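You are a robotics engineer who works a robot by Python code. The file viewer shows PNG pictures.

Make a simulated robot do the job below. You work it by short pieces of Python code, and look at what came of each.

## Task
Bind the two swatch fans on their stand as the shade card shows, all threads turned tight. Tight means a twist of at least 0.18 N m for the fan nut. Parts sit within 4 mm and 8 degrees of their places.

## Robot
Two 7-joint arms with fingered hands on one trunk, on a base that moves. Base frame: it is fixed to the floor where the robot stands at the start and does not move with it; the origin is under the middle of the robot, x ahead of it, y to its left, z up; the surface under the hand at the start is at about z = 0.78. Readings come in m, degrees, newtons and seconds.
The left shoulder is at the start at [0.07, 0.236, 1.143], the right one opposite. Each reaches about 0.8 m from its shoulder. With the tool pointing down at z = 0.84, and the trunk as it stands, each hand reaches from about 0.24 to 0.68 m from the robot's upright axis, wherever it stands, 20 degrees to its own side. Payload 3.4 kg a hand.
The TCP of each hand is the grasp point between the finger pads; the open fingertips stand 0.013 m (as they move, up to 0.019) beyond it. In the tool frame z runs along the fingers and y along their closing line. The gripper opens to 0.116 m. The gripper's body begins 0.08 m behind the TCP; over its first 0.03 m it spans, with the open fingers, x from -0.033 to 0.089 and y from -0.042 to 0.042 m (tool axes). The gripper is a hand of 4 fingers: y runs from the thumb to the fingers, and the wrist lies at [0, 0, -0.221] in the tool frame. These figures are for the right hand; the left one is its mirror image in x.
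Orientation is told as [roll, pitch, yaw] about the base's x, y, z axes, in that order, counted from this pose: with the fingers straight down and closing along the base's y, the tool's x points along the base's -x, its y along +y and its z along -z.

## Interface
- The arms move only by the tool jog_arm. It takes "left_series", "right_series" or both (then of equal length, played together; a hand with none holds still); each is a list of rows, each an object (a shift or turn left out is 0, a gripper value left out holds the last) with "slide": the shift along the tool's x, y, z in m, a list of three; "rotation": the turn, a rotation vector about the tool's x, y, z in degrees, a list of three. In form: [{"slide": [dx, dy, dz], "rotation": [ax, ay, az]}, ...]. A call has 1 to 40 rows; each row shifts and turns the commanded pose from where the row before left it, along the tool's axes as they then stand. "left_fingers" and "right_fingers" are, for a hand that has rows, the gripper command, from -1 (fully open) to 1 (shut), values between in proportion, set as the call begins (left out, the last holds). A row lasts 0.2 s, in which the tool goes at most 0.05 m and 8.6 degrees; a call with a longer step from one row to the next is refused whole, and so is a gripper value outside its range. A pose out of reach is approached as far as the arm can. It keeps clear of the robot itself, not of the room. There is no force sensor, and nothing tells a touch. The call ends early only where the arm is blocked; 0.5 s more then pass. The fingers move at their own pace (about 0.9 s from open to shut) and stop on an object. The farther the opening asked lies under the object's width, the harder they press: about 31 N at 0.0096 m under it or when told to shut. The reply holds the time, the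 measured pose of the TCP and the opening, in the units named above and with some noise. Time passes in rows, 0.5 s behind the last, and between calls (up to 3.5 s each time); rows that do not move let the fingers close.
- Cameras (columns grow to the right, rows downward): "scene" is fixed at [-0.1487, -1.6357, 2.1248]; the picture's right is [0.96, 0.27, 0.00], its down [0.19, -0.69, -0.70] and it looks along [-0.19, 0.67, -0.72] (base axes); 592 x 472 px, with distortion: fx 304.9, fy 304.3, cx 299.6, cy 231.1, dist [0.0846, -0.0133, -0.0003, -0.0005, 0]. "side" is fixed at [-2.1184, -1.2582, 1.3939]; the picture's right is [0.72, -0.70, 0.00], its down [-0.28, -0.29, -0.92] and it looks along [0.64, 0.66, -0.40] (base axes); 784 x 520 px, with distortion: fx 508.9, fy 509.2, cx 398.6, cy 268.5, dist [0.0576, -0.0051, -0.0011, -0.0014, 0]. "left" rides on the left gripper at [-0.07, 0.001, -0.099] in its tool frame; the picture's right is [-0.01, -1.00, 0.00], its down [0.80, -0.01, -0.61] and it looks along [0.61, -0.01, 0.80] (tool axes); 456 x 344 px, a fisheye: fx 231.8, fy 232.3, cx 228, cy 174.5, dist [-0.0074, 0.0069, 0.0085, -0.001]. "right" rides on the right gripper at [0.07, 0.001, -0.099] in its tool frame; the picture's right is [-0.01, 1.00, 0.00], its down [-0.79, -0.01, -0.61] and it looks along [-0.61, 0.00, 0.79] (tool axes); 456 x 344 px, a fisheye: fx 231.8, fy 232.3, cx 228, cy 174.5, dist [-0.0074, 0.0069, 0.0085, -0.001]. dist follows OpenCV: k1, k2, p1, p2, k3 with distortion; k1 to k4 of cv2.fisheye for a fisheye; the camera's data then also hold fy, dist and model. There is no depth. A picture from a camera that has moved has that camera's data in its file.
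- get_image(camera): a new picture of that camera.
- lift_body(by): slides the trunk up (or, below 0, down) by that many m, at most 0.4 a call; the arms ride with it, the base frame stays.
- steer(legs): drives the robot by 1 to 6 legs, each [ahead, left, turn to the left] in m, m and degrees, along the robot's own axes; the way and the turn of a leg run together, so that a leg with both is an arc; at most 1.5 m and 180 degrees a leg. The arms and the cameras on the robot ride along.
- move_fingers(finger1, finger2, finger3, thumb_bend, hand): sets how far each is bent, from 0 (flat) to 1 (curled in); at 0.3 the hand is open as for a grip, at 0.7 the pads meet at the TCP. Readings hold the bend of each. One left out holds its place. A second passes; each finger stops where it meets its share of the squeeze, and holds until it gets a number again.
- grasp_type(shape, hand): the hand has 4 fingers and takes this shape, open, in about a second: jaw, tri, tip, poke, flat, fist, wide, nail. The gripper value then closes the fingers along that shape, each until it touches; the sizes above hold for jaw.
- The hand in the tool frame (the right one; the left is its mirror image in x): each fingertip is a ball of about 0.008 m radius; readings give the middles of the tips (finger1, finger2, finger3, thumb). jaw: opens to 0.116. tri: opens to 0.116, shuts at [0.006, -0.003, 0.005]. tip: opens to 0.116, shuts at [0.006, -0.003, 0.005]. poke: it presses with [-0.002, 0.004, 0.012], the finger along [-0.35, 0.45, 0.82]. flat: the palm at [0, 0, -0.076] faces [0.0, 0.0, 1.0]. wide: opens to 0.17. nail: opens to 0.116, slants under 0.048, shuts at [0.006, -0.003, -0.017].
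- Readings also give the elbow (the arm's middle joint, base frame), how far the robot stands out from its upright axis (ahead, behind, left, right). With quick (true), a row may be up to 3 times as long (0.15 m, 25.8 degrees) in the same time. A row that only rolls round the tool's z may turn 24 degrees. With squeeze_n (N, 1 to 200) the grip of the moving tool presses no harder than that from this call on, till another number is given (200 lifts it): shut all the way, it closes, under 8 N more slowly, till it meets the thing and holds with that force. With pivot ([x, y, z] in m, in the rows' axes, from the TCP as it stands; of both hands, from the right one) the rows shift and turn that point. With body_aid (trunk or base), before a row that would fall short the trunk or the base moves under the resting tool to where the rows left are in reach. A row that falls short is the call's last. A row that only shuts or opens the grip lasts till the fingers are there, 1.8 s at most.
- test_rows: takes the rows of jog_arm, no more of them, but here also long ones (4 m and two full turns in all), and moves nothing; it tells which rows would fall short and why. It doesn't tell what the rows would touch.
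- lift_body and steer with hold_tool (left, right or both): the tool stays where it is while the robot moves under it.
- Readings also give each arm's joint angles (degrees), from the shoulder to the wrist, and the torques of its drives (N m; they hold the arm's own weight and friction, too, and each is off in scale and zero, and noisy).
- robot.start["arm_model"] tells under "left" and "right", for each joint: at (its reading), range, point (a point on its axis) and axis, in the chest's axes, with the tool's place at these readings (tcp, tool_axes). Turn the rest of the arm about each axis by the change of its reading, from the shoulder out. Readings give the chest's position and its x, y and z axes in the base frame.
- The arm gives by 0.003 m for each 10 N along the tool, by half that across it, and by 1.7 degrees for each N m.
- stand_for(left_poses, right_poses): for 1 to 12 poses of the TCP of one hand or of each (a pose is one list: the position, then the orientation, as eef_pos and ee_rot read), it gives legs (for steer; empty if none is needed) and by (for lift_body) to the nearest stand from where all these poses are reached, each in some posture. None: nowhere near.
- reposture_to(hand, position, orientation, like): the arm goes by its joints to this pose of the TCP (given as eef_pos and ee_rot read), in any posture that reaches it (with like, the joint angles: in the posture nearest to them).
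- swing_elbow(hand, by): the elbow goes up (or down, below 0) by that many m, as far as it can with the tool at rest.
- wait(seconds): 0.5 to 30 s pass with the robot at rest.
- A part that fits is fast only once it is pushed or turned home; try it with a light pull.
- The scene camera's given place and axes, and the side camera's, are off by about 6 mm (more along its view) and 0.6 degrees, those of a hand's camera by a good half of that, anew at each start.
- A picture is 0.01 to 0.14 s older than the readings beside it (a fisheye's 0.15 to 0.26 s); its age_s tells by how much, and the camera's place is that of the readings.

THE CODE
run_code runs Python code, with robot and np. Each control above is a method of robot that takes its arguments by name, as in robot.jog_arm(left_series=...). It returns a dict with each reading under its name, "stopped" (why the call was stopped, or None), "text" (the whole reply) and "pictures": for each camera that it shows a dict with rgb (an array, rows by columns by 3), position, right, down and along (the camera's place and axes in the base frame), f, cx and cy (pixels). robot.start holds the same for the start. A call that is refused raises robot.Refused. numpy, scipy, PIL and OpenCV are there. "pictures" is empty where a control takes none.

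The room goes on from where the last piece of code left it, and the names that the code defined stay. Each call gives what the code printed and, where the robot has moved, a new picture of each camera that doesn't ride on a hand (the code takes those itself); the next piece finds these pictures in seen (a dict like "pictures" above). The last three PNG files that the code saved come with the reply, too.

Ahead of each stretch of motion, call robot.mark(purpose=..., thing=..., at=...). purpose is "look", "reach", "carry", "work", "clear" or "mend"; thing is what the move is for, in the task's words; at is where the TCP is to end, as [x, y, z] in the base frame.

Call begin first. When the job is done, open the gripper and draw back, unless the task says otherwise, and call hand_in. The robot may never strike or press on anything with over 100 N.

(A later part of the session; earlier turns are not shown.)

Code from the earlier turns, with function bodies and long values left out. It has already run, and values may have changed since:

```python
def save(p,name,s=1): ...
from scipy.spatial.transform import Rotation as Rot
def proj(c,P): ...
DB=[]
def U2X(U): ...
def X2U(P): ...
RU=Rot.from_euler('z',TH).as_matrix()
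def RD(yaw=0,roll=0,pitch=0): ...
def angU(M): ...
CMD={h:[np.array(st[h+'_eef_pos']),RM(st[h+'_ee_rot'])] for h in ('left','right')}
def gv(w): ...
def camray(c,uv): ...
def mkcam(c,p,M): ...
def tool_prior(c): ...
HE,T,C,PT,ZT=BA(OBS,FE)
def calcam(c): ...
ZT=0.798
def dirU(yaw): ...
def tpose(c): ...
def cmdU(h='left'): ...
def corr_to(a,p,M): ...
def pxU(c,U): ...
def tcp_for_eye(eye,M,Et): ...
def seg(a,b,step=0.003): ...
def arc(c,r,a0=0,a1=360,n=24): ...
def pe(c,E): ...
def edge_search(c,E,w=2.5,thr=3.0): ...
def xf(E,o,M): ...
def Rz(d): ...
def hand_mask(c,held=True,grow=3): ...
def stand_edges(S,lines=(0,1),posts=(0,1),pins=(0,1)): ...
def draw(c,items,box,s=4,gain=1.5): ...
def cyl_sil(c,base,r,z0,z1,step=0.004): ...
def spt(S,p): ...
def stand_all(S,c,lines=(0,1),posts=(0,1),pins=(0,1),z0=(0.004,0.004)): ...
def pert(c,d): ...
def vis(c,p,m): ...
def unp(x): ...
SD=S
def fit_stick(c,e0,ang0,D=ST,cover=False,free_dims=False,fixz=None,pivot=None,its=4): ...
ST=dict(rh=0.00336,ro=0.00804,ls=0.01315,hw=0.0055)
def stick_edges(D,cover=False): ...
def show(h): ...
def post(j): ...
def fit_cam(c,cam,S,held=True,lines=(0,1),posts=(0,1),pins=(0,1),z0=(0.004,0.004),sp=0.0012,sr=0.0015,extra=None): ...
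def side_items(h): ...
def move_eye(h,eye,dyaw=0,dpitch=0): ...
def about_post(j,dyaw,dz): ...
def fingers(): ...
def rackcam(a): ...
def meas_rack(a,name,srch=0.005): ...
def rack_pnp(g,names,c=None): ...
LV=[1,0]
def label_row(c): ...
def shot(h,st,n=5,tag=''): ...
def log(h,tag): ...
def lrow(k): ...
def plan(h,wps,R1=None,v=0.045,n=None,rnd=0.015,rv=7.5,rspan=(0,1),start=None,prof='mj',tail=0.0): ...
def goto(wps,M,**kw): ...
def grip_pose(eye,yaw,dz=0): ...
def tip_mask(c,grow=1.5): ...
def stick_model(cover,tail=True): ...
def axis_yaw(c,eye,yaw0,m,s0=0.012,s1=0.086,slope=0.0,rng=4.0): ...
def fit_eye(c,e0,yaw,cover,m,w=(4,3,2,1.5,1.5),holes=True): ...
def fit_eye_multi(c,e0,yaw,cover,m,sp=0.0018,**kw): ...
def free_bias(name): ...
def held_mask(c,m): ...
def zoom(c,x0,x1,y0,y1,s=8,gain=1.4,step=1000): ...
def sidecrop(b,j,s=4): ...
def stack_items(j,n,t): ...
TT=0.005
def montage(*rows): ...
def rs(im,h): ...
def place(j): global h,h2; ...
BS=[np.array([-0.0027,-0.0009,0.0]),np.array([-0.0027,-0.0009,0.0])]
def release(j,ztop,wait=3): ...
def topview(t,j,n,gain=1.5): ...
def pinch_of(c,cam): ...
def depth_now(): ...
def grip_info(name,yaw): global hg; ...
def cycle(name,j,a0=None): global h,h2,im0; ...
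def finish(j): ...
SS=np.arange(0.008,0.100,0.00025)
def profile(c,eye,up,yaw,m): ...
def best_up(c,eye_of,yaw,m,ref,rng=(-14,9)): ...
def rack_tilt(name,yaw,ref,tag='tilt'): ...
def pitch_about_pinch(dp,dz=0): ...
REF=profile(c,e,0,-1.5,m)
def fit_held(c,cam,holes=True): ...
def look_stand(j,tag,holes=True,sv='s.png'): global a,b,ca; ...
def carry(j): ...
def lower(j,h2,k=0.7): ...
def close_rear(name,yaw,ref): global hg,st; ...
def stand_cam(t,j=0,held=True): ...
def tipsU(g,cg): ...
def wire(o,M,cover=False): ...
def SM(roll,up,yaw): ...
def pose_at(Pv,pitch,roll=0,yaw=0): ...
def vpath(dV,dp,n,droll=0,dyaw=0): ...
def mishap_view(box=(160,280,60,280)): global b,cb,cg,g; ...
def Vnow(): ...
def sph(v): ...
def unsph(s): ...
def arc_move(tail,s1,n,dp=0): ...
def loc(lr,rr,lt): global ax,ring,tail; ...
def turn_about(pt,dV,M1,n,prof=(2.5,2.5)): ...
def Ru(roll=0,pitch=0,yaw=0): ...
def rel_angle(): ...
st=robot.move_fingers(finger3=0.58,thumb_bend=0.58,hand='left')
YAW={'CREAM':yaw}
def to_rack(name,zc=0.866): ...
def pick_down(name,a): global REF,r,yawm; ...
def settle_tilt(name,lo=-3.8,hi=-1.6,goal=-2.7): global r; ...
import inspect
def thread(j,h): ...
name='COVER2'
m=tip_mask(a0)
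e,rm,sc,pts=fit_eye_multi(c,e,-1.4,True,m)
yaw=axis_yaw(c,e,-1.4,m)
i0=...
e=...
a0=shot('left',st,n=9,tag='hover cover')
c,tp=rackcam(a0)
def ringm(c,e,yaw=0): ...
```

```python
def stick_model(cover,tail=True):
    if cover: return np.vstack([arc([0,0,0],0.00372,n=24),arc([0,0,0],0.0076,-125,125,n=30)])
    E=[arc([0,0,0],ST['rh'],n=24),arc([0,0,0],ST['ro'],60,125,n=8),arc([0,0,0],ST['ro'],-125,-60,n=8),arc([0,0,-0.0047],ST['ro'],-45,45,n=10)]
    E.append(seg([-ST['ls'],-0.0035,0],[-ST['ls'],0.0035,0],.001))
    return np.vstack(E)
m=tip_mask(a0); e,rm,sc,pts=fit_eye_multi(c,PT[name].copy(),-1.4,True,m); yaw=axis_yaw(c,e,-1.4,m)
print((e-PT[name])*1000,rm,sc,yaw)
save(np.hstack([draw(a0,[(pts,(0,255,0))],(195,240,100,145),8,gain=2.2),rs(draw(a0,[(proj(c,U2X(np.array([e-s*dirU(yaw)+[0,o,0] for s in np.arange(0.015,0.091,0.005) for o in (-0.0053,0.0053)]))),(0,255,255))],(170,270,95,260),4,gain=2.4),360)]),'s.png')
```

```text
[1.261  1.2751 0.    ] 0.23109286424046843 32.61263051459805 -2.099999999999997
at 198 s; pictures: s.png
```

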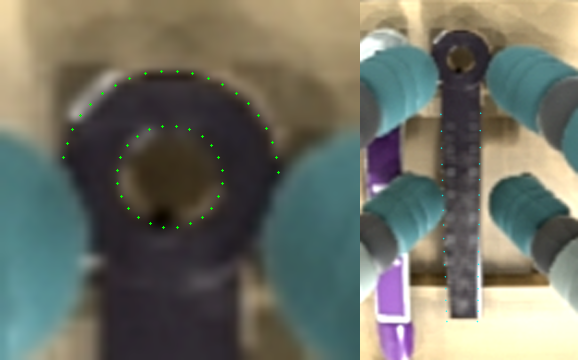

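```python
im0=pick_down(name,a0); save(im0,'s.png')
```

```text
COVER2 eye off mm [1.3 1.3] yaw -2.1 fit 0.23 sc 33 corr [  0.5   1.3 -13.8]
tilt -7.0 (ncc 0.63) d 36.0 depth 4.1 yaw -0.9 (hand -2.1, pitch -10.1) fit 0.23 sc 25 zerr 1.5 [-16.6   0.6  11.8] [[14.4, 4.6], [13.4, 5.2], [-14.1, 5.1], [-13.8, 4.9]]
at 200 s; pictures: scene, side, s.png
```

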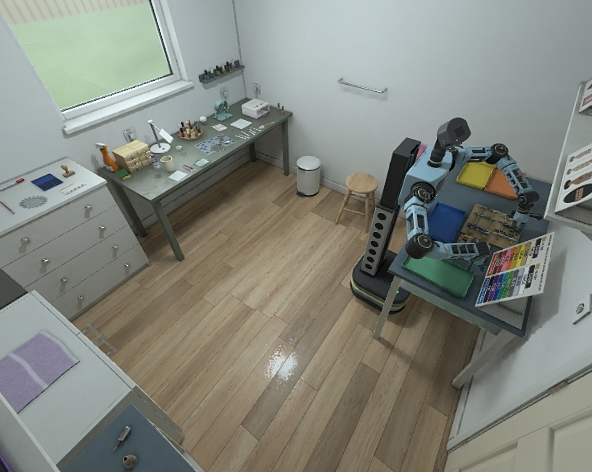

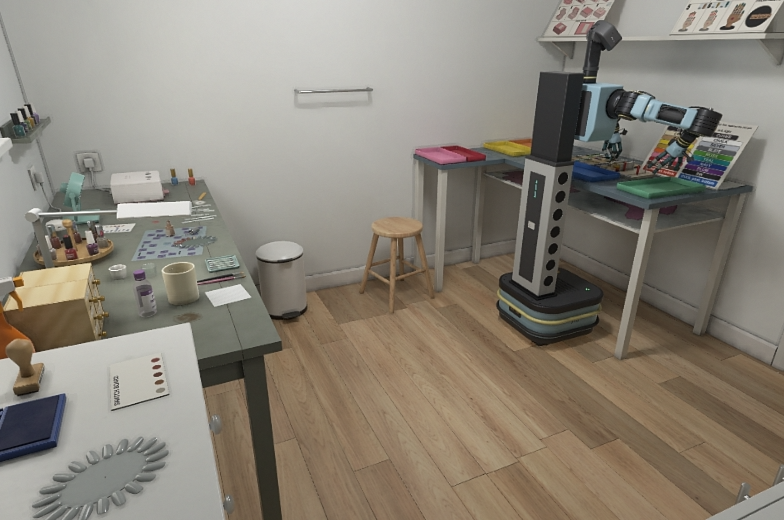

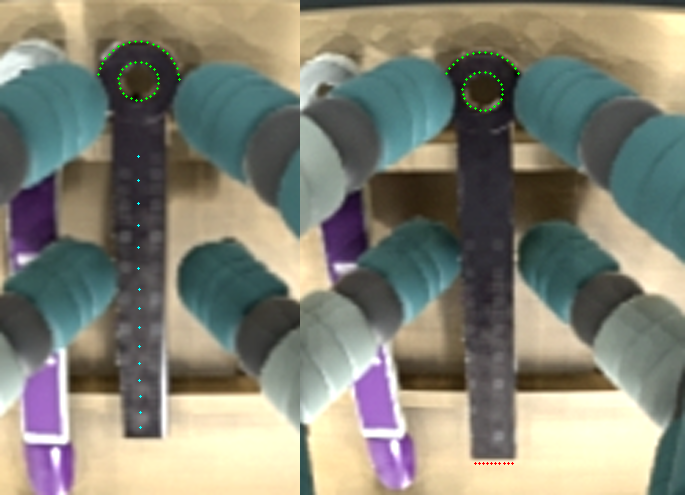

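```python
pc,Mc=pitch_about_pinch(-0.75); goto([pc],Mc,n=2,prof='ss'); r=rack_tilt(name,yawm,REF); save(r['img'],'s.png')
```

```text
tilt -7.2 (ncc 0.59) d 35.8 depth 3.9 yaw -0.7 (hand -2.0, pitch -10.7) fit 0.27 sc 25 zerr 1.8 [-16.2   0.4  12.4] [[14.4, 4.6], [13.4, 5.2], [-14.1, 5.1], [-13.8, 4.9]]
at 200 s; pictures: scene, side, s.png
```

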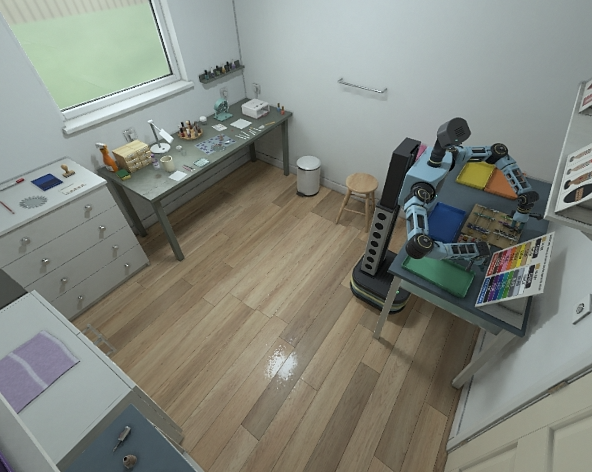

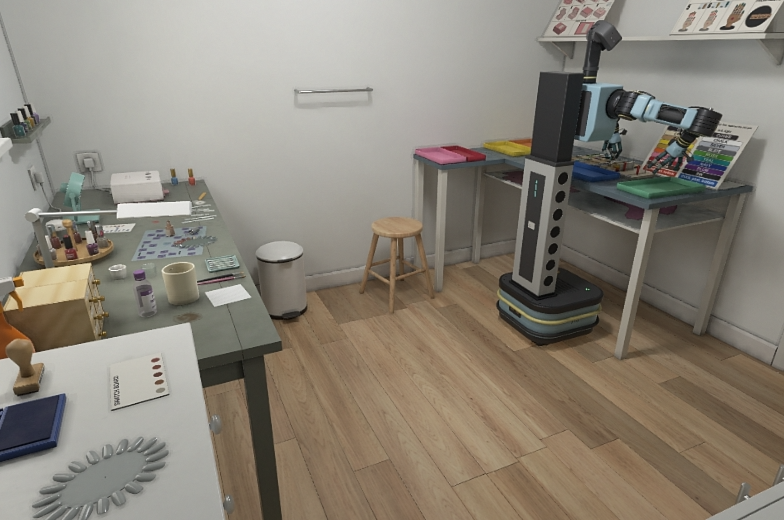

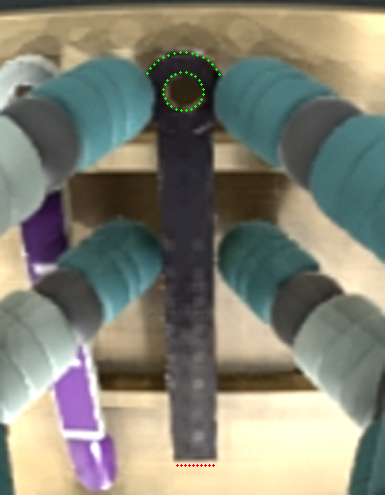

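```python
st=robot.move_fingers(finger2=0.65,finger3=0.65,hand='left'); r=rack_tilt(name,yawm,REF); save(r['img'],'s.png')
```

```text
tilt -5.6 (ncc 0.54) d 36.3 depth 2.4 yaw 0.3 (hand -2.1, pitch -10.8) fit 0.22 sc 27 zerr 1.7 [-16.4   0.4  12.1] [[14.4, 4.6], [11.5, 3.5], [-16.1, 4.2], [-13.8, 4.9]]
at 202 s; pictures: scene, side, s.png
```

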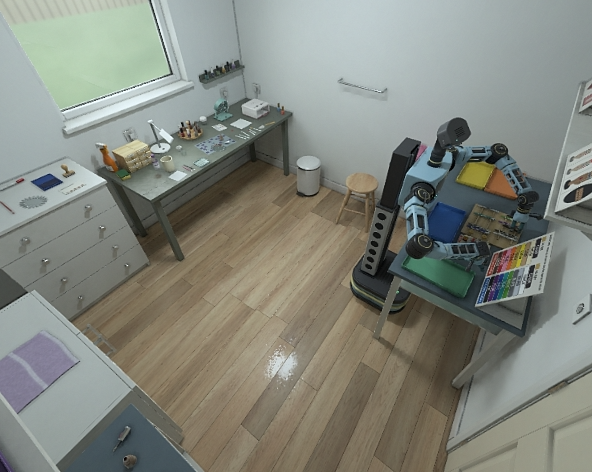

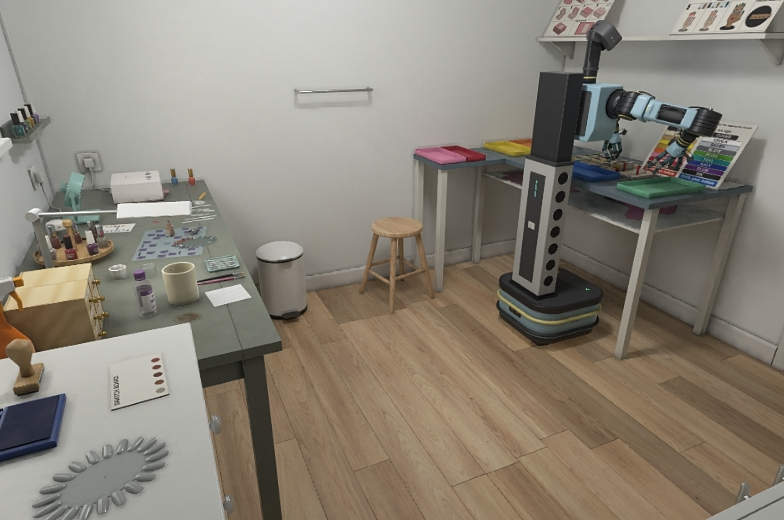

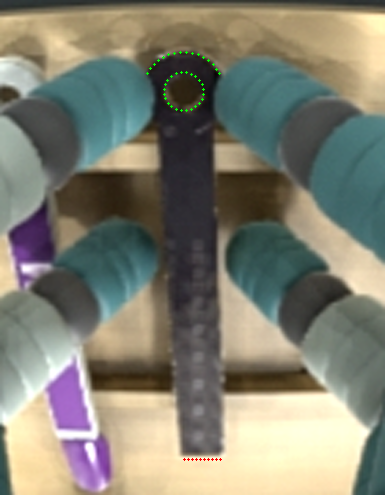

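```python
i1=close_rear(name,yawm,REF); save(i1,'s.png')
```

```text
tilt -6.6 (ncc 0.50) d 36.3 depth 2.1 yaw -0.3 (hand -2.0, pitch -10.7) fit 0.29 sc 26 zerr 3.5 [-16.3   1.   14. ] [[14.4, 4.6], [12.0, 4.8], [-13.0, 5.9], [-13.8, 4.9]]
at 203 s; pictures: scene, side, s.png
```

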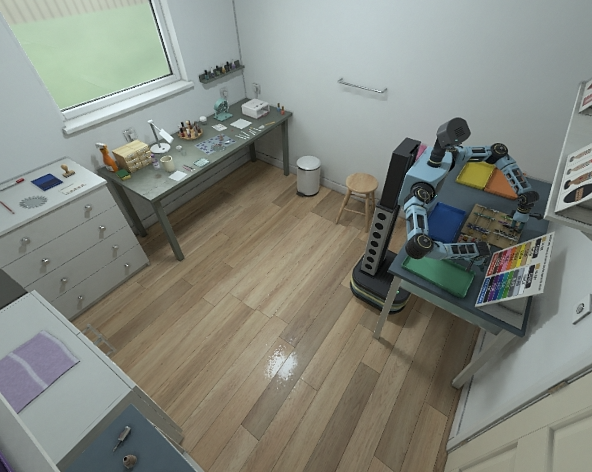

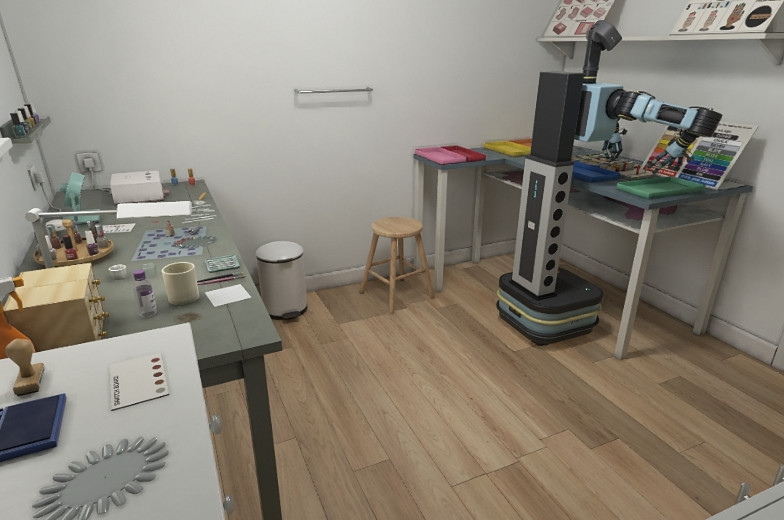

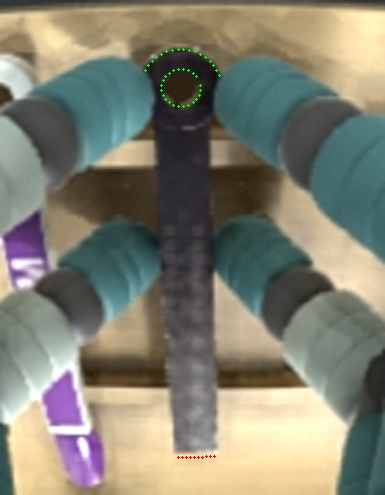

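```python
hg['up']=-4.8
carry(0); h=look_stand(0,'over post')
```

```text
cam 0.27 n 96 | depth 2.6 up -2.4 (0.36) yaw 0.8 med 0.23 sc 28 | eye-post [-0.3 -0.8 10.5] true-cmd [-3.2 -1.3  0.9] [[14.4, 4.6], [13.2, 4.0], [-12.7, 7.6], [-13.8, 4.9]]
at 208 s; pictures: scene, side, s.png
```

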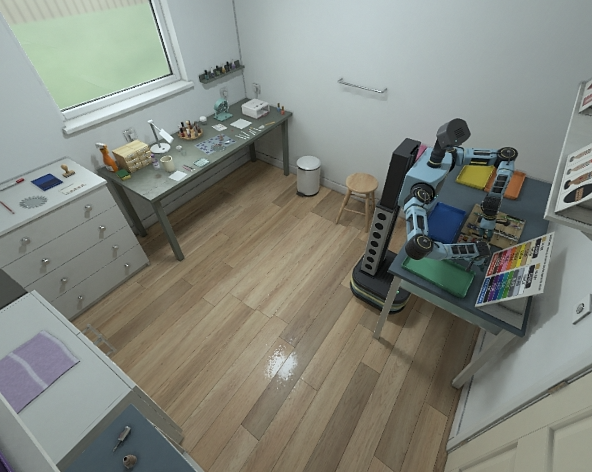

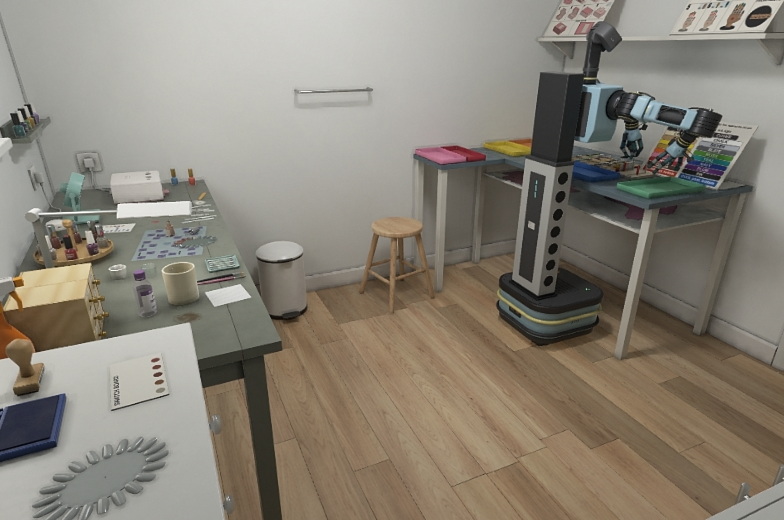

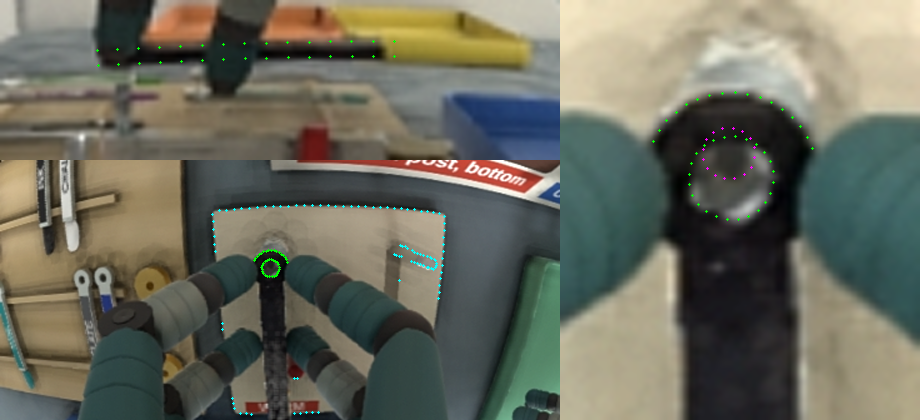

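```python
h2=thread(0,h); save(h2['img'],'s.png')
```

```text
cam 0.34 n 113 | depth -0.1 up 1.6 (0.44) yaw -2.3 med 0.16 sc 16 | eye-post [-0.8 -0.1 -5.9] true-cmd [-3.4  0.3  0.1] [[14.4, 4.6], [12.2, 3.4], [-12.7, 7.6], [-13.8, 4.9]]
at 209 s; pictures: scene, side, s.png
```

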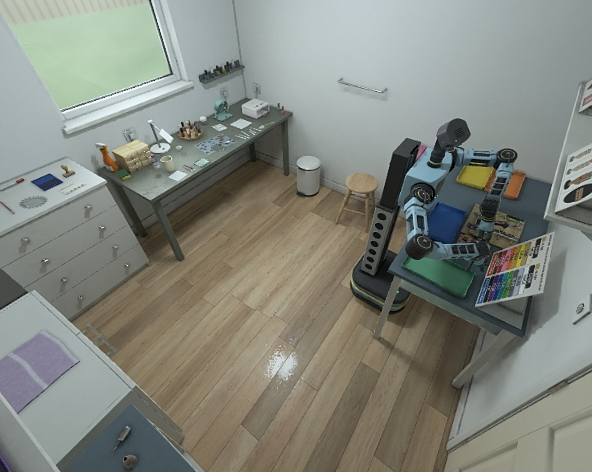

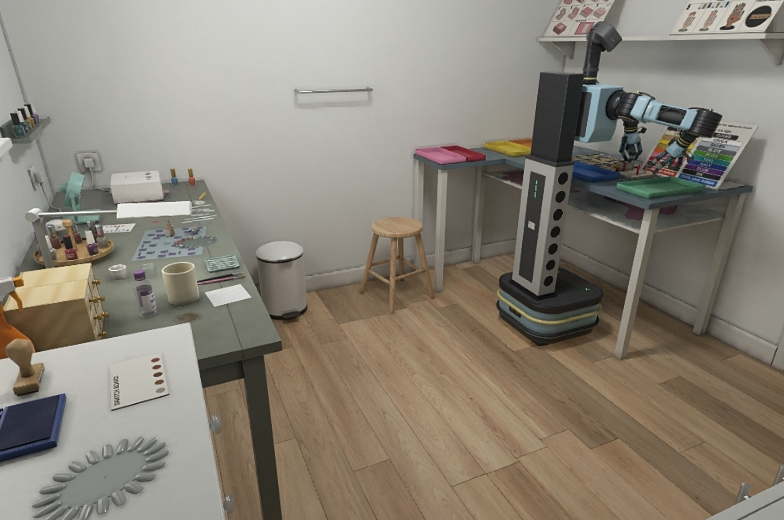

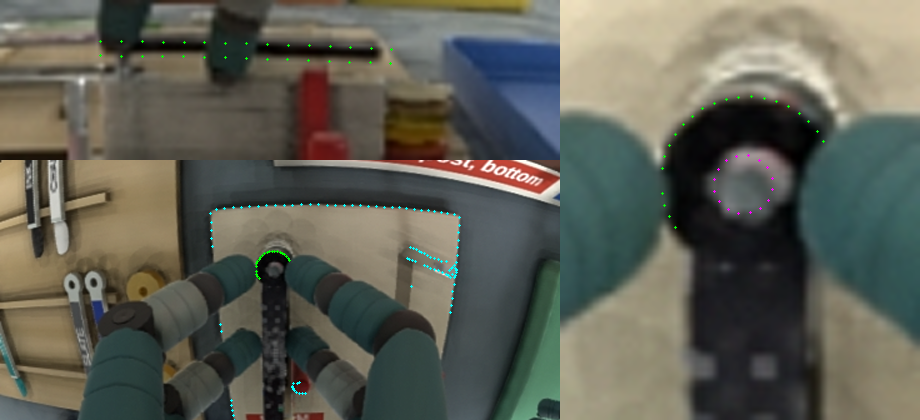

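```python
h2['yaw0']=-0.5
out=finish(0)
```

```text
down err [-3.3  0.8 -0. ]   lies at -1.4 deg [9, 0]
at 212 s; pictures: scene, side, s.png
```

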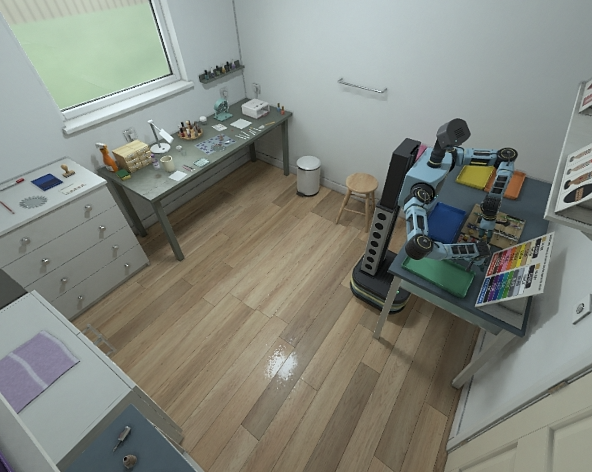

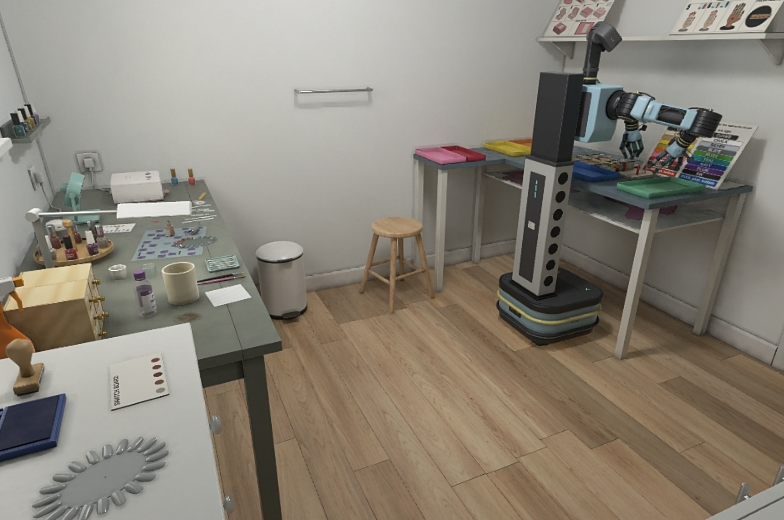

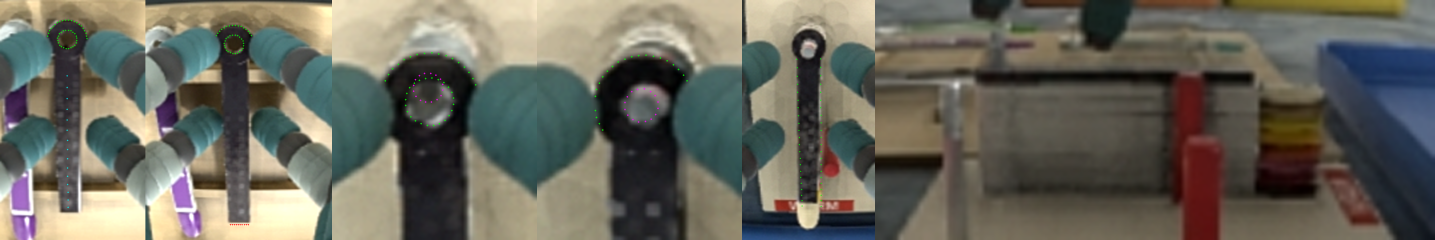

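```python
def carry(j):
    dy=SD['yaw']-0.3-hg['yaw']; dp=hg['up']+1.0 if hg['up']<-1 else 0.0
    M=Rz(dy)@RU@Rot.from_euler('y',dp,degrees=True).as_matrix()@RU.T@CMD['left'][1]; Mtrue=RD(hg['hyaw']+dy,0.1,hg['hp']+dp)
    tgt=tcp_for_eye(post(j)+[0,0,0.0095],Mtrue,hg['Et'])-BS[j]; c0=cmdU()
    robot.mark(purpose='carry',thing=hg['name'].rstrip('12')+' swatch',at=list(map(float,U2X(tgt-[0,0,0.0675-TT*(LV[j]+1)]))))
    zc=tgt[2]+0.022; d=tgt-c0; d[2]=0; d/=np.linalg.norm(d)
    goto([c0+[0,0,0.03],np.r_[(c0+d*0.04)[:2],zc],np.r_[tgt[:2],zc],tgt],M,rnd=0.02,rspan=(0.08,0.8),prof='tail',hold=1)
def pick(nm):
    global name,a0,im0,i1
    name=nm; a0=to_rack(name); im0=pick_down(name,a0); save(im0,'s.png')
    assert -6.2<=r['up']<=-2.6 and (r['ncc']>0.6 or 'COVER' in name),'tilt'
    grip()
def grip():
    global i1,im0
    i1=close_rear(name,yawm,REF); im0=np.hstack([im0[:,:300],i1]); save(im0,'s.png')
    rel=-hg['hp']-hg['up']
    assert 11.8<=rel<=16.2 and (hg['ncc']>0.6 or 'COVER' in name),'grip'
BS[1]=np.array([-0.003,-0.0002,0])
pick('INK')
```

```text
INK eye off mm [0.9 0.4] yaw -2.5 fit 0.14 sc 34 corr [ -1.    0.2 -14.2]
tilt -8.2 (ncc 0.83) d 37.6 depth 4.9 yaw -2.4 (hand -2.6, pitch -10.1) fit 0.40 sc 19 zerr 0.7 [-18.2   0.3  11.1] [[13.0, 5.3], [12.4, 3.8], [-13.4, 3.3], [-12.8, 4.8]]
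Traceback (most recent call last):
  File "code97", line 19, in <module>
    pick('INK')
    ~~~~^^^^^^^
  File "code97", line 11, in pick
    assert -6.2<=r['up']<=-2.6 and (r['ncc']>0.6 or 'COVER' in name),'tilt'
           ^^^^^^^^^^^^^^^^^^^^^^^^^^^^^^^^^^^^^^^^^^^^^^^^^^^^^^^^^
AssertionError: tilt
at 216 s; pictures: scene, side, s.png
```

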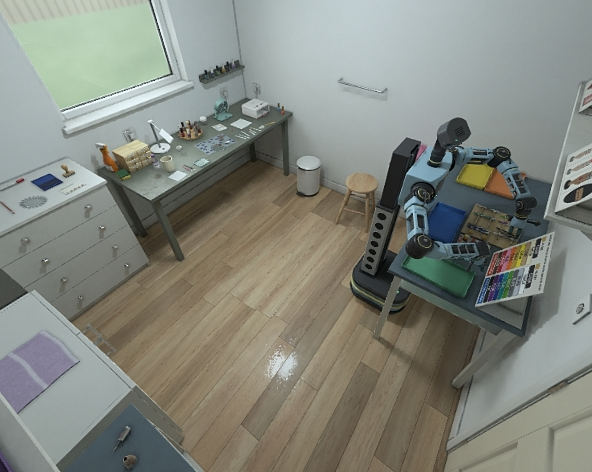

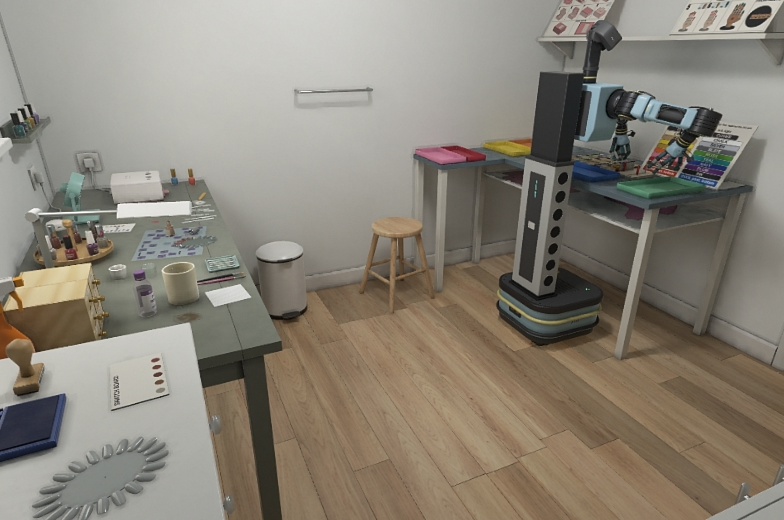

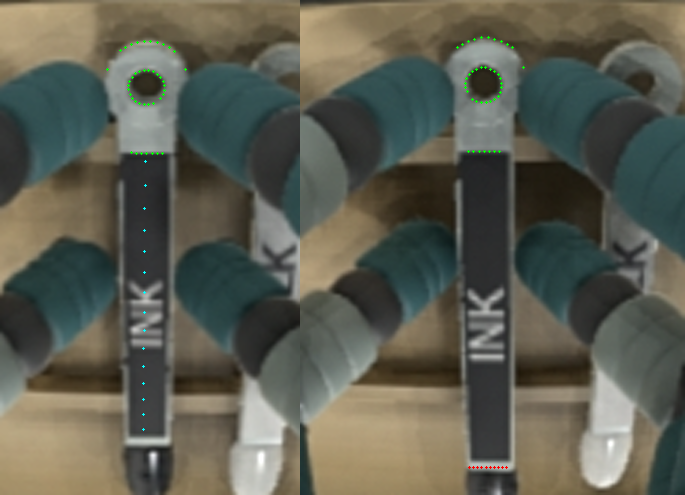

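```python
pc,Mc=pitch_about_pinch(-1.2); goto([pc],Mc,n=2,prof='ss'); r=rack_tilt(name,yawm,REF); save(r['img'],'s.png')
if -6.2<=r['up']<=-2.6: grip()
```

```text
tilt -7.8 (ncc 0.81) d 37.2 depth 3.9 yaw -3.8 (hand -2.6, pitch -11.1) fit 0.46 sc 20 zerr 1.7 [-17.5  -0.1  12.7] [[13.0, 5.3], [14.0, 4.7], [-13.4, 3.3], [-12.8, 4.8]]
at 217 s; pictures: scene, side, s.png
```

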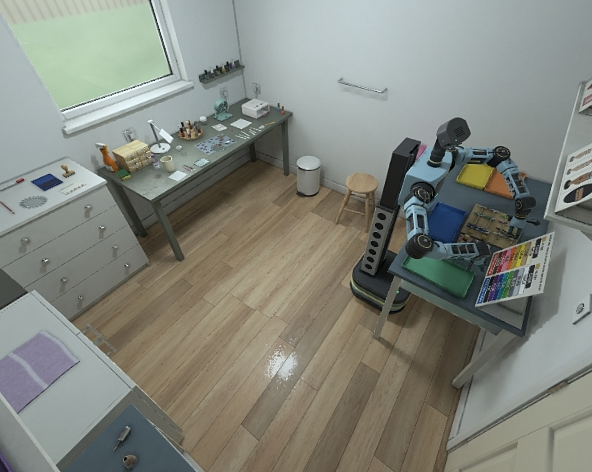

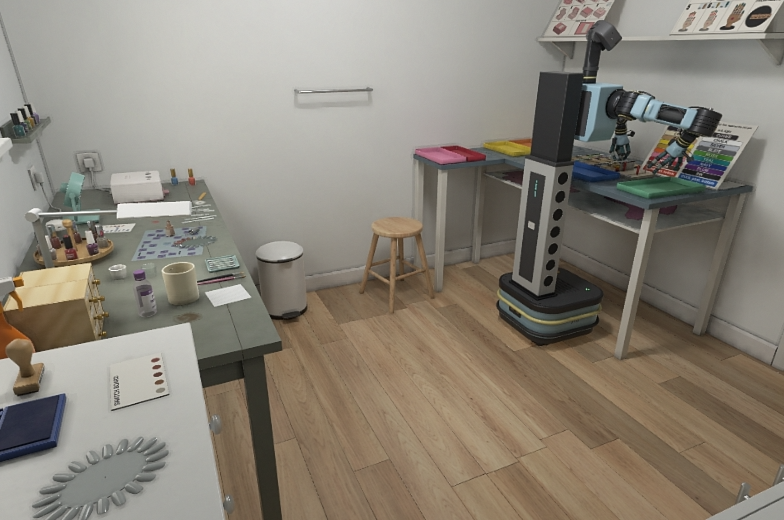

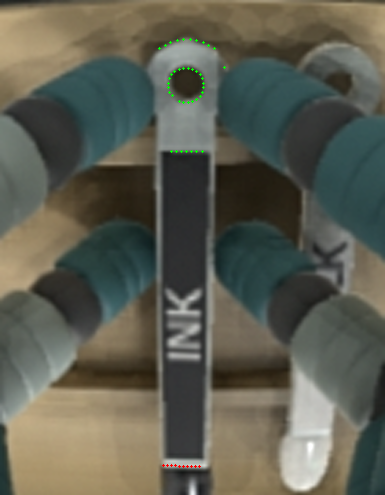

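```python
def rel_img(g,ref,yawh=0.0,ez=0.0123,cover=False):
    "angle between stick and hand from the picture alone, with the ring at the front fingers"
    c=calcam(g); m=tip_mask(g,0.5); pn,pt,Mt=pinch_of(g,c)
    e0=pt+X2U(Mt@np.array([-0.0173,0.0003,ez])); yaw=angU(Mt)[2]+yawh
    e,rm,sc,pts=fit_eye_multi(c,e0,yaw,cover,m,sp=0.0012); y2=axis_yaw(c,e,yaw,m,rng=3)
    up,ncc=best_up(c,lambda u:e,y2,m,ref)
    return -angU(Mt)[1]-up,ncc
print(type(DB),len(DB), DB[-1].keys() if isinstance(DB,list) else '')
for g in DB[-3:]: print(g.get('tag'),rel_img(g,REF))
goto([cmdU()+[0,0,0.0012]],None,n=2,prof='ss'); r=rack_tilt(name,yawm,REF); print(rel_img(DB[-1],REF)); save(r['img'],'s.png')
```

```text
<class 'list'> 175 dict_keys(['position', 'right', 'down', 'along', 'f', 'cx', 'cy', 'fy', 'dist', 'model', 'age_s', 'rgb', 'hand', 'tcp', 'R', 'tips', 'tag', 'id', 'w', 'cmd', 'chest'])
hover INK (np.float64(1.9896026068450592), np.float32(0.41141236))
tilt INK (np.float64(19.140268865174527), np.float32(0.8486589))
tilt INK (np.float64(18.74627005002225), np.float32(0.9180476))
tilt -7.0 (ncc 0.86) d 37.0 depth 4.1 yaw -3.3 (hand -2.7, pitch -11.2) fit 0.41 sc 20 zerr 0.7 [-17.5  -0.2  12.7] [[13.0, 5.3], [13.1, 5.1], [-13.1, 5.0], [-12.8, 4.8]]
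(np.float64(17.999819746705324), np.float32(0.90834117))
at 218 s; pictures: scene, side, s.png
```

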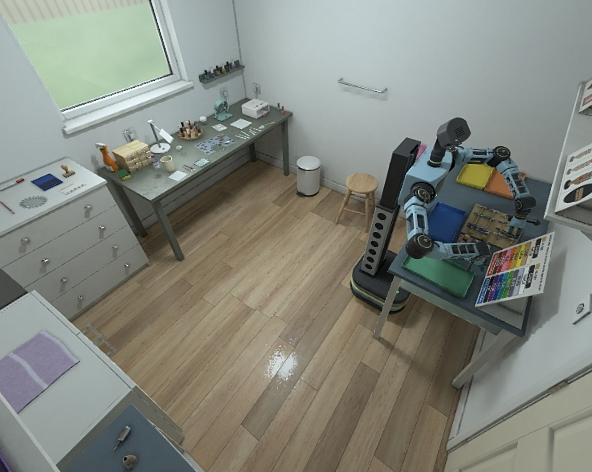

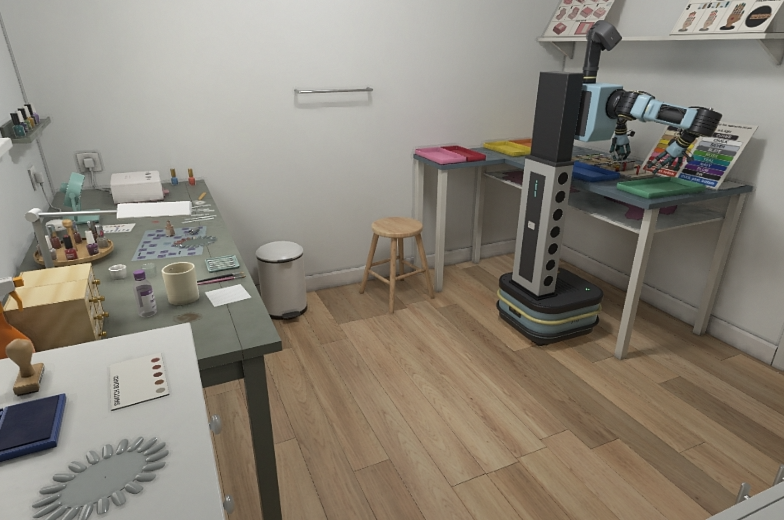

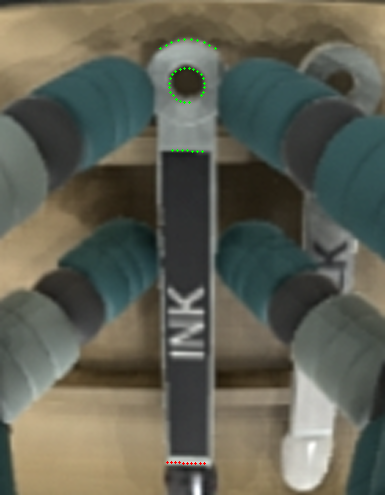

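```python
goto([cmdU()+[0,0,0.001]],None,n=2,prof='ss'); r=rack_tilt(name,yawm,REF); print(rel_img(DB[-1],REF)); save(r['img'],'s.png')
print([ (g['id'],g['tag']) for g in DB if g['hand']=='left' and ('grip' in g['tag'] or 'tilt' in g['tag'] or 'hover' in g['tag'])])
```

```text
tilt -7.2 (ncc 0.78) d 37.0 depth 4.3 yaw -2.7 (hand -2.7, pitch -11.2) fit 0.32 sc 21 zerr -0.4 [-17.4  -0.3  12.6] [[13.0, 5.3], [13.1, 5.1], [-13.1, 5.0], [-12.8, 4.8]]
(np.float64(18.225666034062293), np.float32(0.88787967))
[(8, 'hover'), (10, 'hover COCOA'), (12, 'grip COCOA'), (23, 'hover CHERRY'), (25, 'grip CHERRY'), (45, 'hover ROSE'), (46, 'grip ROSE'), (47, 'grip ROSE'), (57, 'hover CORAL'), (58, 'grip CORAL'), (69, 'hover GOLD'), (70, 'grip GOLD'), (81, 'hover LEMON'), (82, 'grip LEMON'), (91, 'hover SAND'), (92, 'grip SAND'), (101, 'hover CREAM'), (104, 'grip CREAM'), (105, 'tilt CREAM'), (106, 'tilt CREAM'), (107, 'grip CREAM'), (140, 'hover CREAM'), (141, 'tilt CREAM'), (142, 'tilt CREAM'), (143, 'tilt CREAM'), (144, 'tilt CREAM'), (145, 'grip CREAM'), (159, 'hover COVER2'), (160, 'hover cover'), (161, 'tilt COVER2'), (162, 'tilt COVER2'), (163, 'tilt COVER2'), (164, 'grip COVER2'), (172, 'hover INK'), (173, 'tilt INK'), (174, 'tilt INK'), (175, 'tilt INK'), (176, 'tilt INK')]
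at 219 s; pictures: scene, side, s.png
```

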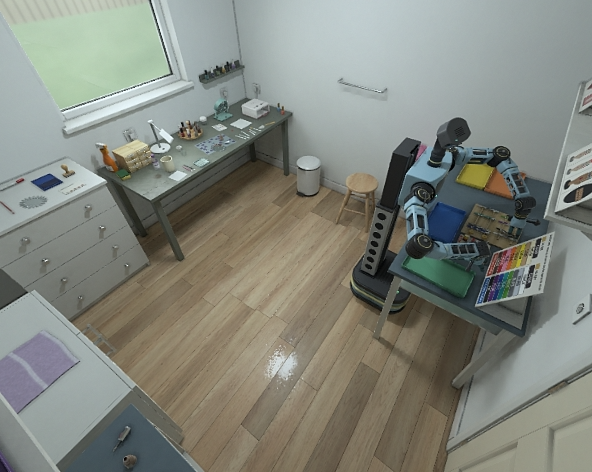

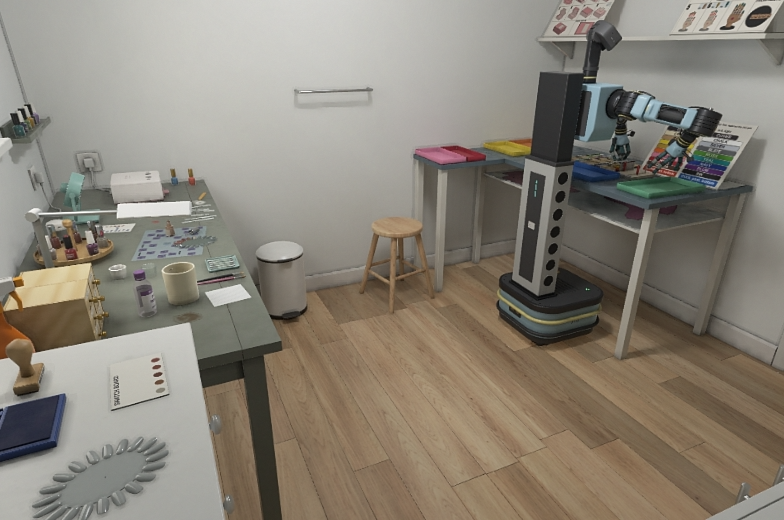

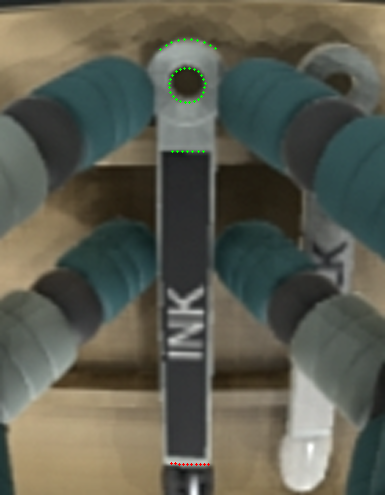

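```python
D={g['id']:g for g in DB}
def ref_of(a,name,y0=-1.4,e=None):
    cover='COVER' in name; c=calcam(a); m=tip_mask(a); e=PT[name].copy() if e is None else e; e[2]=ZT
    e,rm,sc,pts=fit_eye_multi(c,e,y0,cover,m); yaw=axis_yaw(c,e,y0,m); return profile(c,e,0,yaw,m)
for nm,ih,igs in [('COCOA',10,[12]),('CHERRY',23,[25]),('ROSE',45,[46,47]),('CORAL',57,[58]),('GOLD',69,[70]),('LEMON',81,[82]),('SAND',91,[92]),('CREAM',140,[104,105,106,107,141,142,143,144,145]),('COVER2',160,[161,162,163,164]),('INK',172,[173,174,175,176])]:
    try:
        ref=ref_of(D[ih],nm,YAW.get(nm,-1.4))
        print(nm,[(i,'%.1f'%x[0],'%.2f'%x[1],'p%.1f'%angU(D[i]['R'])[1],'z%.1f'%((X2U(D[i]['tcp'])[2]-0.8)*1e3)) for i in igs for x in [rel_img(D[i],ref,cover='COVER' in nm)]])
    except Exception as ex: print(nm,ex)
save(np.hstack([draw(D[i],[],(175,265,95,275),2) for i in (58,70,82,92,107,145,176)]),'s.png')
```

```text
COCOA [(12, '-0.2', '0.13', 'p5.8', 'z1.7')]
CHERRY [(25, '-22.2', '0.11', 'p17.7', 'z8.1')]
ROSE [(46, '14.4', '0.91', 'p-14.0', 'z6.1'), (47, '13.6', '0.94', 'p-14.0', 'z6.9')]
CORAL [(58, '12.8', '0.93', 'p-12.8', 'z6.0')]
GOLD [(70, '13.4', '0.90', 'p-13.0', 'z6.0')]
LEMON [(82, '11.9', '0.96', 'p-12.8', 'z6.8')]
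SAND [(92, '13.2', '0.95', 'p-13.9', 'z7.3')]
CREAM [(104, '14.3', '0.96', 'p-14.1', 'z6.8'), (105, '14.3', '0.97', 'p-14.1', 'z6.8'), (106, '17.9', '0.88', 'p-10.3', 'z5.9'), (107, '18.9', '0.89', 'p-10.3', 'z6.3'), (141, '15.1', '0.95', 'p-10.3', 'z5.5'), (142, '16.7', '0.94', 'p-10.6', 'z5.4'), (143, '15.3', '0.95', 'p-11.4', 'z5.7'), (144, '14.0', '0.96', 'p-11.7', 'z6.8'), (145, '11.9', '0.96', 'p-11.5', 'z8.1')]
COVER2 [(161, '17.3', '0.68', 'p-10.2', 'z5.4'), (162, '17.7', '0.67', 'p-10.8', 'z5.5'), (163, '16.4', '0.68', 'p-10.8', 'z5.4'), (164, '16.1', '0.50', 'p-10.7', 'z7.8')]
INK [(173, '18.9', '0.85', 'p-10.2', 'z4.9'), (174, '18.7', '0.91', 'p-11.1', 'z5.3'), (175, '18.0', '0.90', 'p-11.2', 'z5.2'), (176, '18.2', '0.88', 'p-11.2', 'z5.1')]
at 219 s; pictures: s.png
```

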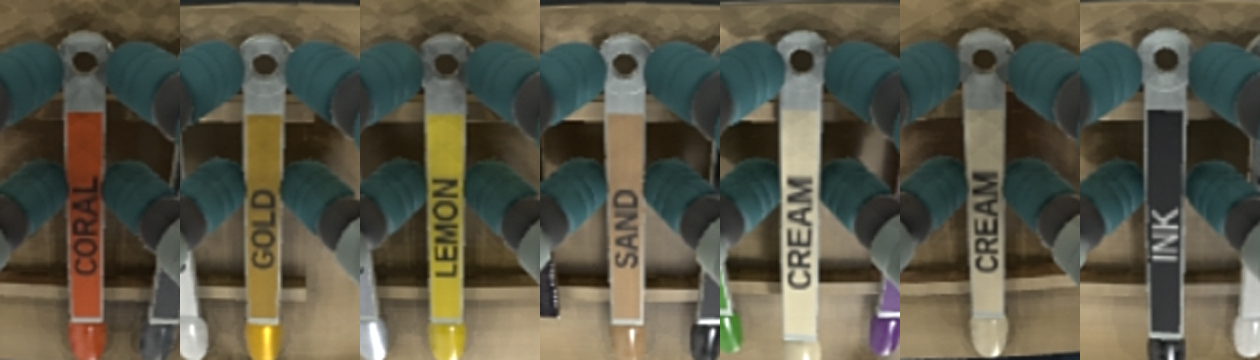

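```python
goto([cmdU()+[0,0,0.0012]],None,n=2,prof='ss'); r=rack_tilt(name,yawm,REF); rl=rel_img(DB[-1],REF); print(rl); save(r['img'],'s.png')
if 13.3<=rl[0]<=16.5: grip(); print(rel_img(DB[-1],REF))
```

```text
tilt 0.2 (ncc 0.89) d 37.4 depth 0.0 yaw -3.3 (hand -2.5, pitch -11.5) fit 0.30 sc 26 zerr -0.4 [-17.7  -0.2  12.6] [[13.0, 5.3], [14.1, 5.8], [-15.1, 5.0], [-12.8, 4.8]]
(np.float64(11.05335880243589), np.float32(0.97137535))
at 220 s; pictures: scene, side, s.png
```

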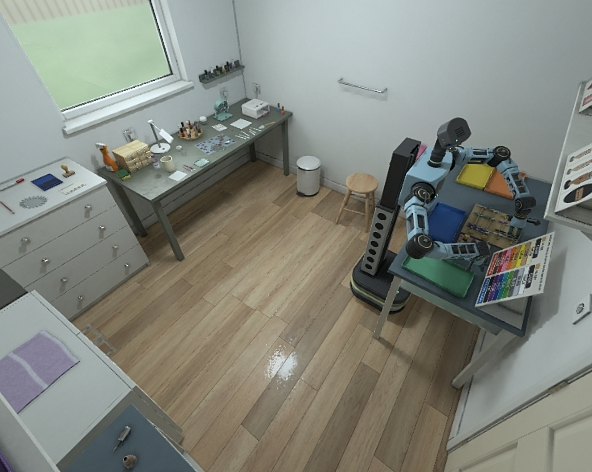

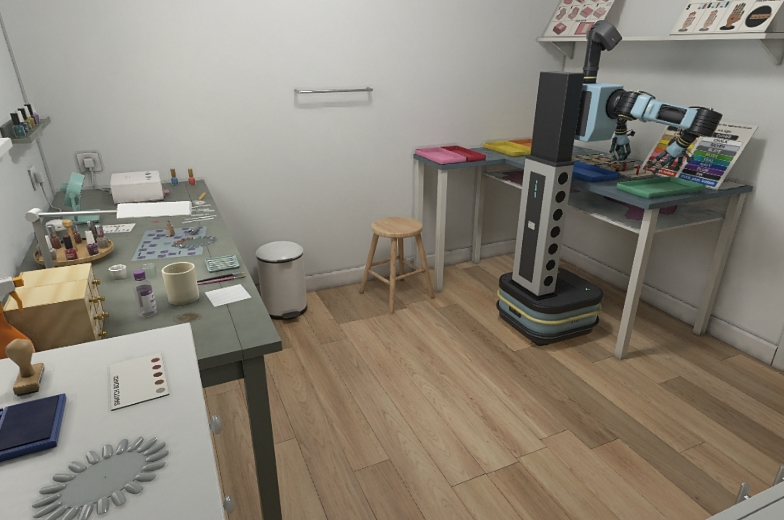

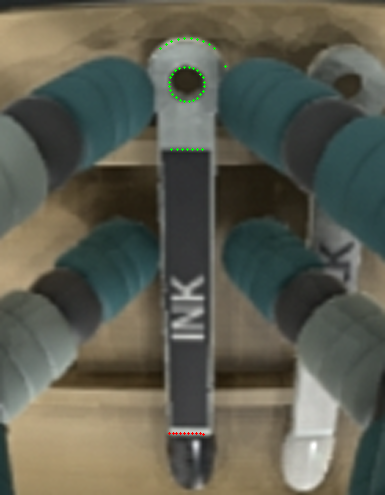

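```python
goto([cmdU()-[0,0,0.0028]],None,n=2,prof='ss'); r=rack_tilt(name,yawm,REF); rl=rel_img(DB[-1],REF); print(rl); save(r['img'],'s.png')
if 13.3<=rl[0]<=16.8: grip(); print(rel_img(DB[-1],REF))
```

```text
tilt 0.2 (ncc 0.89) d 37.6 depth 0.3 yaw -3.3 (hand -2.5, pitch -11.5) fit 0.28 sc 28 zerr 2.1 [-17.9  -0.1  12.3] [[13.0, 5.3], [14.1, 5.8], [-13.9, 4.9], [-12.8, 4.8]]
(np.float64(11.254025063295696), np.float32(0.97083074))
at 220 s; pictures: scene, side, s.png
```

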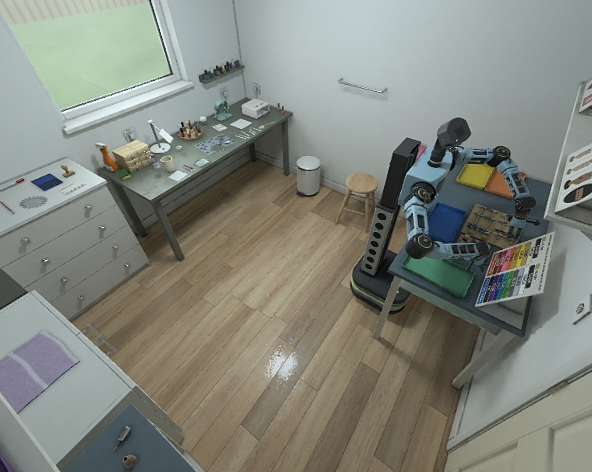

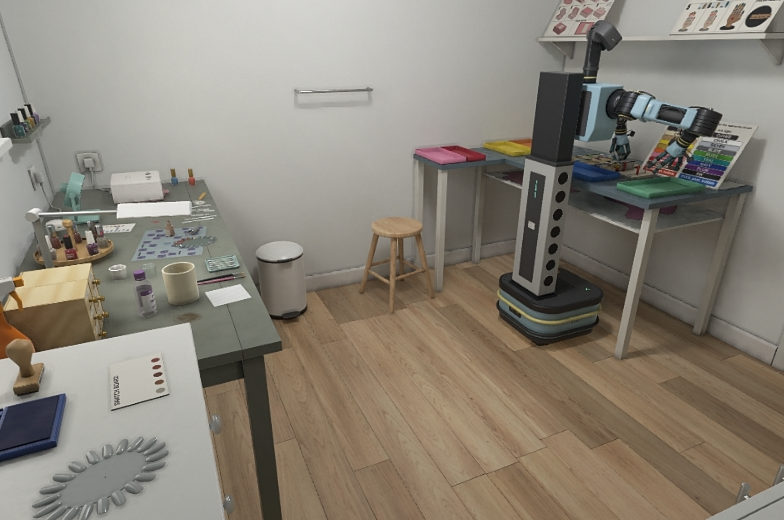

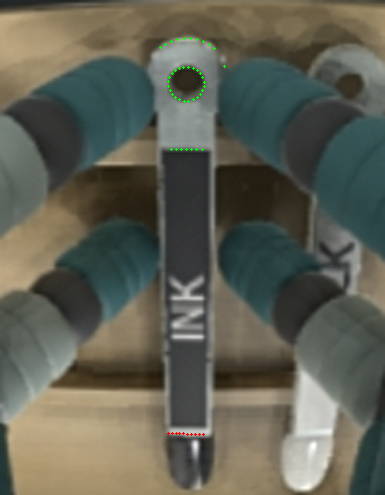

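```python
pc,Mc=pitch_about_pinch(1.0,-0.0003); goto([pc],Mc,n=2,prof='ss'); r=rack_tilt(name,yawm,REF); rl=rel_img(DB[-1],REF); print(rl); save(r['img'],'s.png')
if 13.0<=rl[0]<=16.8: grip(); print(rel_img(DB[-1],REF))
```

```text
tilt -2.8 (ncc 0.86) d 38.0 depth 1.8 yaw -3.5 (hand -2.5, pitch -10.5) fit 0.22 sc 28 zerr 2.3 [-18.4  -0.4  12.2] [[13.0, 5.3], [14.1, 5.8], [-13.9, 4.9], [-12.8, 4.8]]
(np.float64(13.50521090301273), np.float32(0.9726275))
tilt -2.6 (ncc 0.90) d 38.2 depth 1.1 yaw -3.2 (hand -2.5, pitch -10.2) fit 0.29 sc 24 zerr 2.5 [-18.5  -0.5  12.3] [[13.0, 5.3], [12.1, 4.8], [-13.9, 4.9], [-12.8, 4.8]]
(np.float64(13.03730998889124), np.float32(0.95929646))
at 223 s; pictures: scene, side, s.png
```

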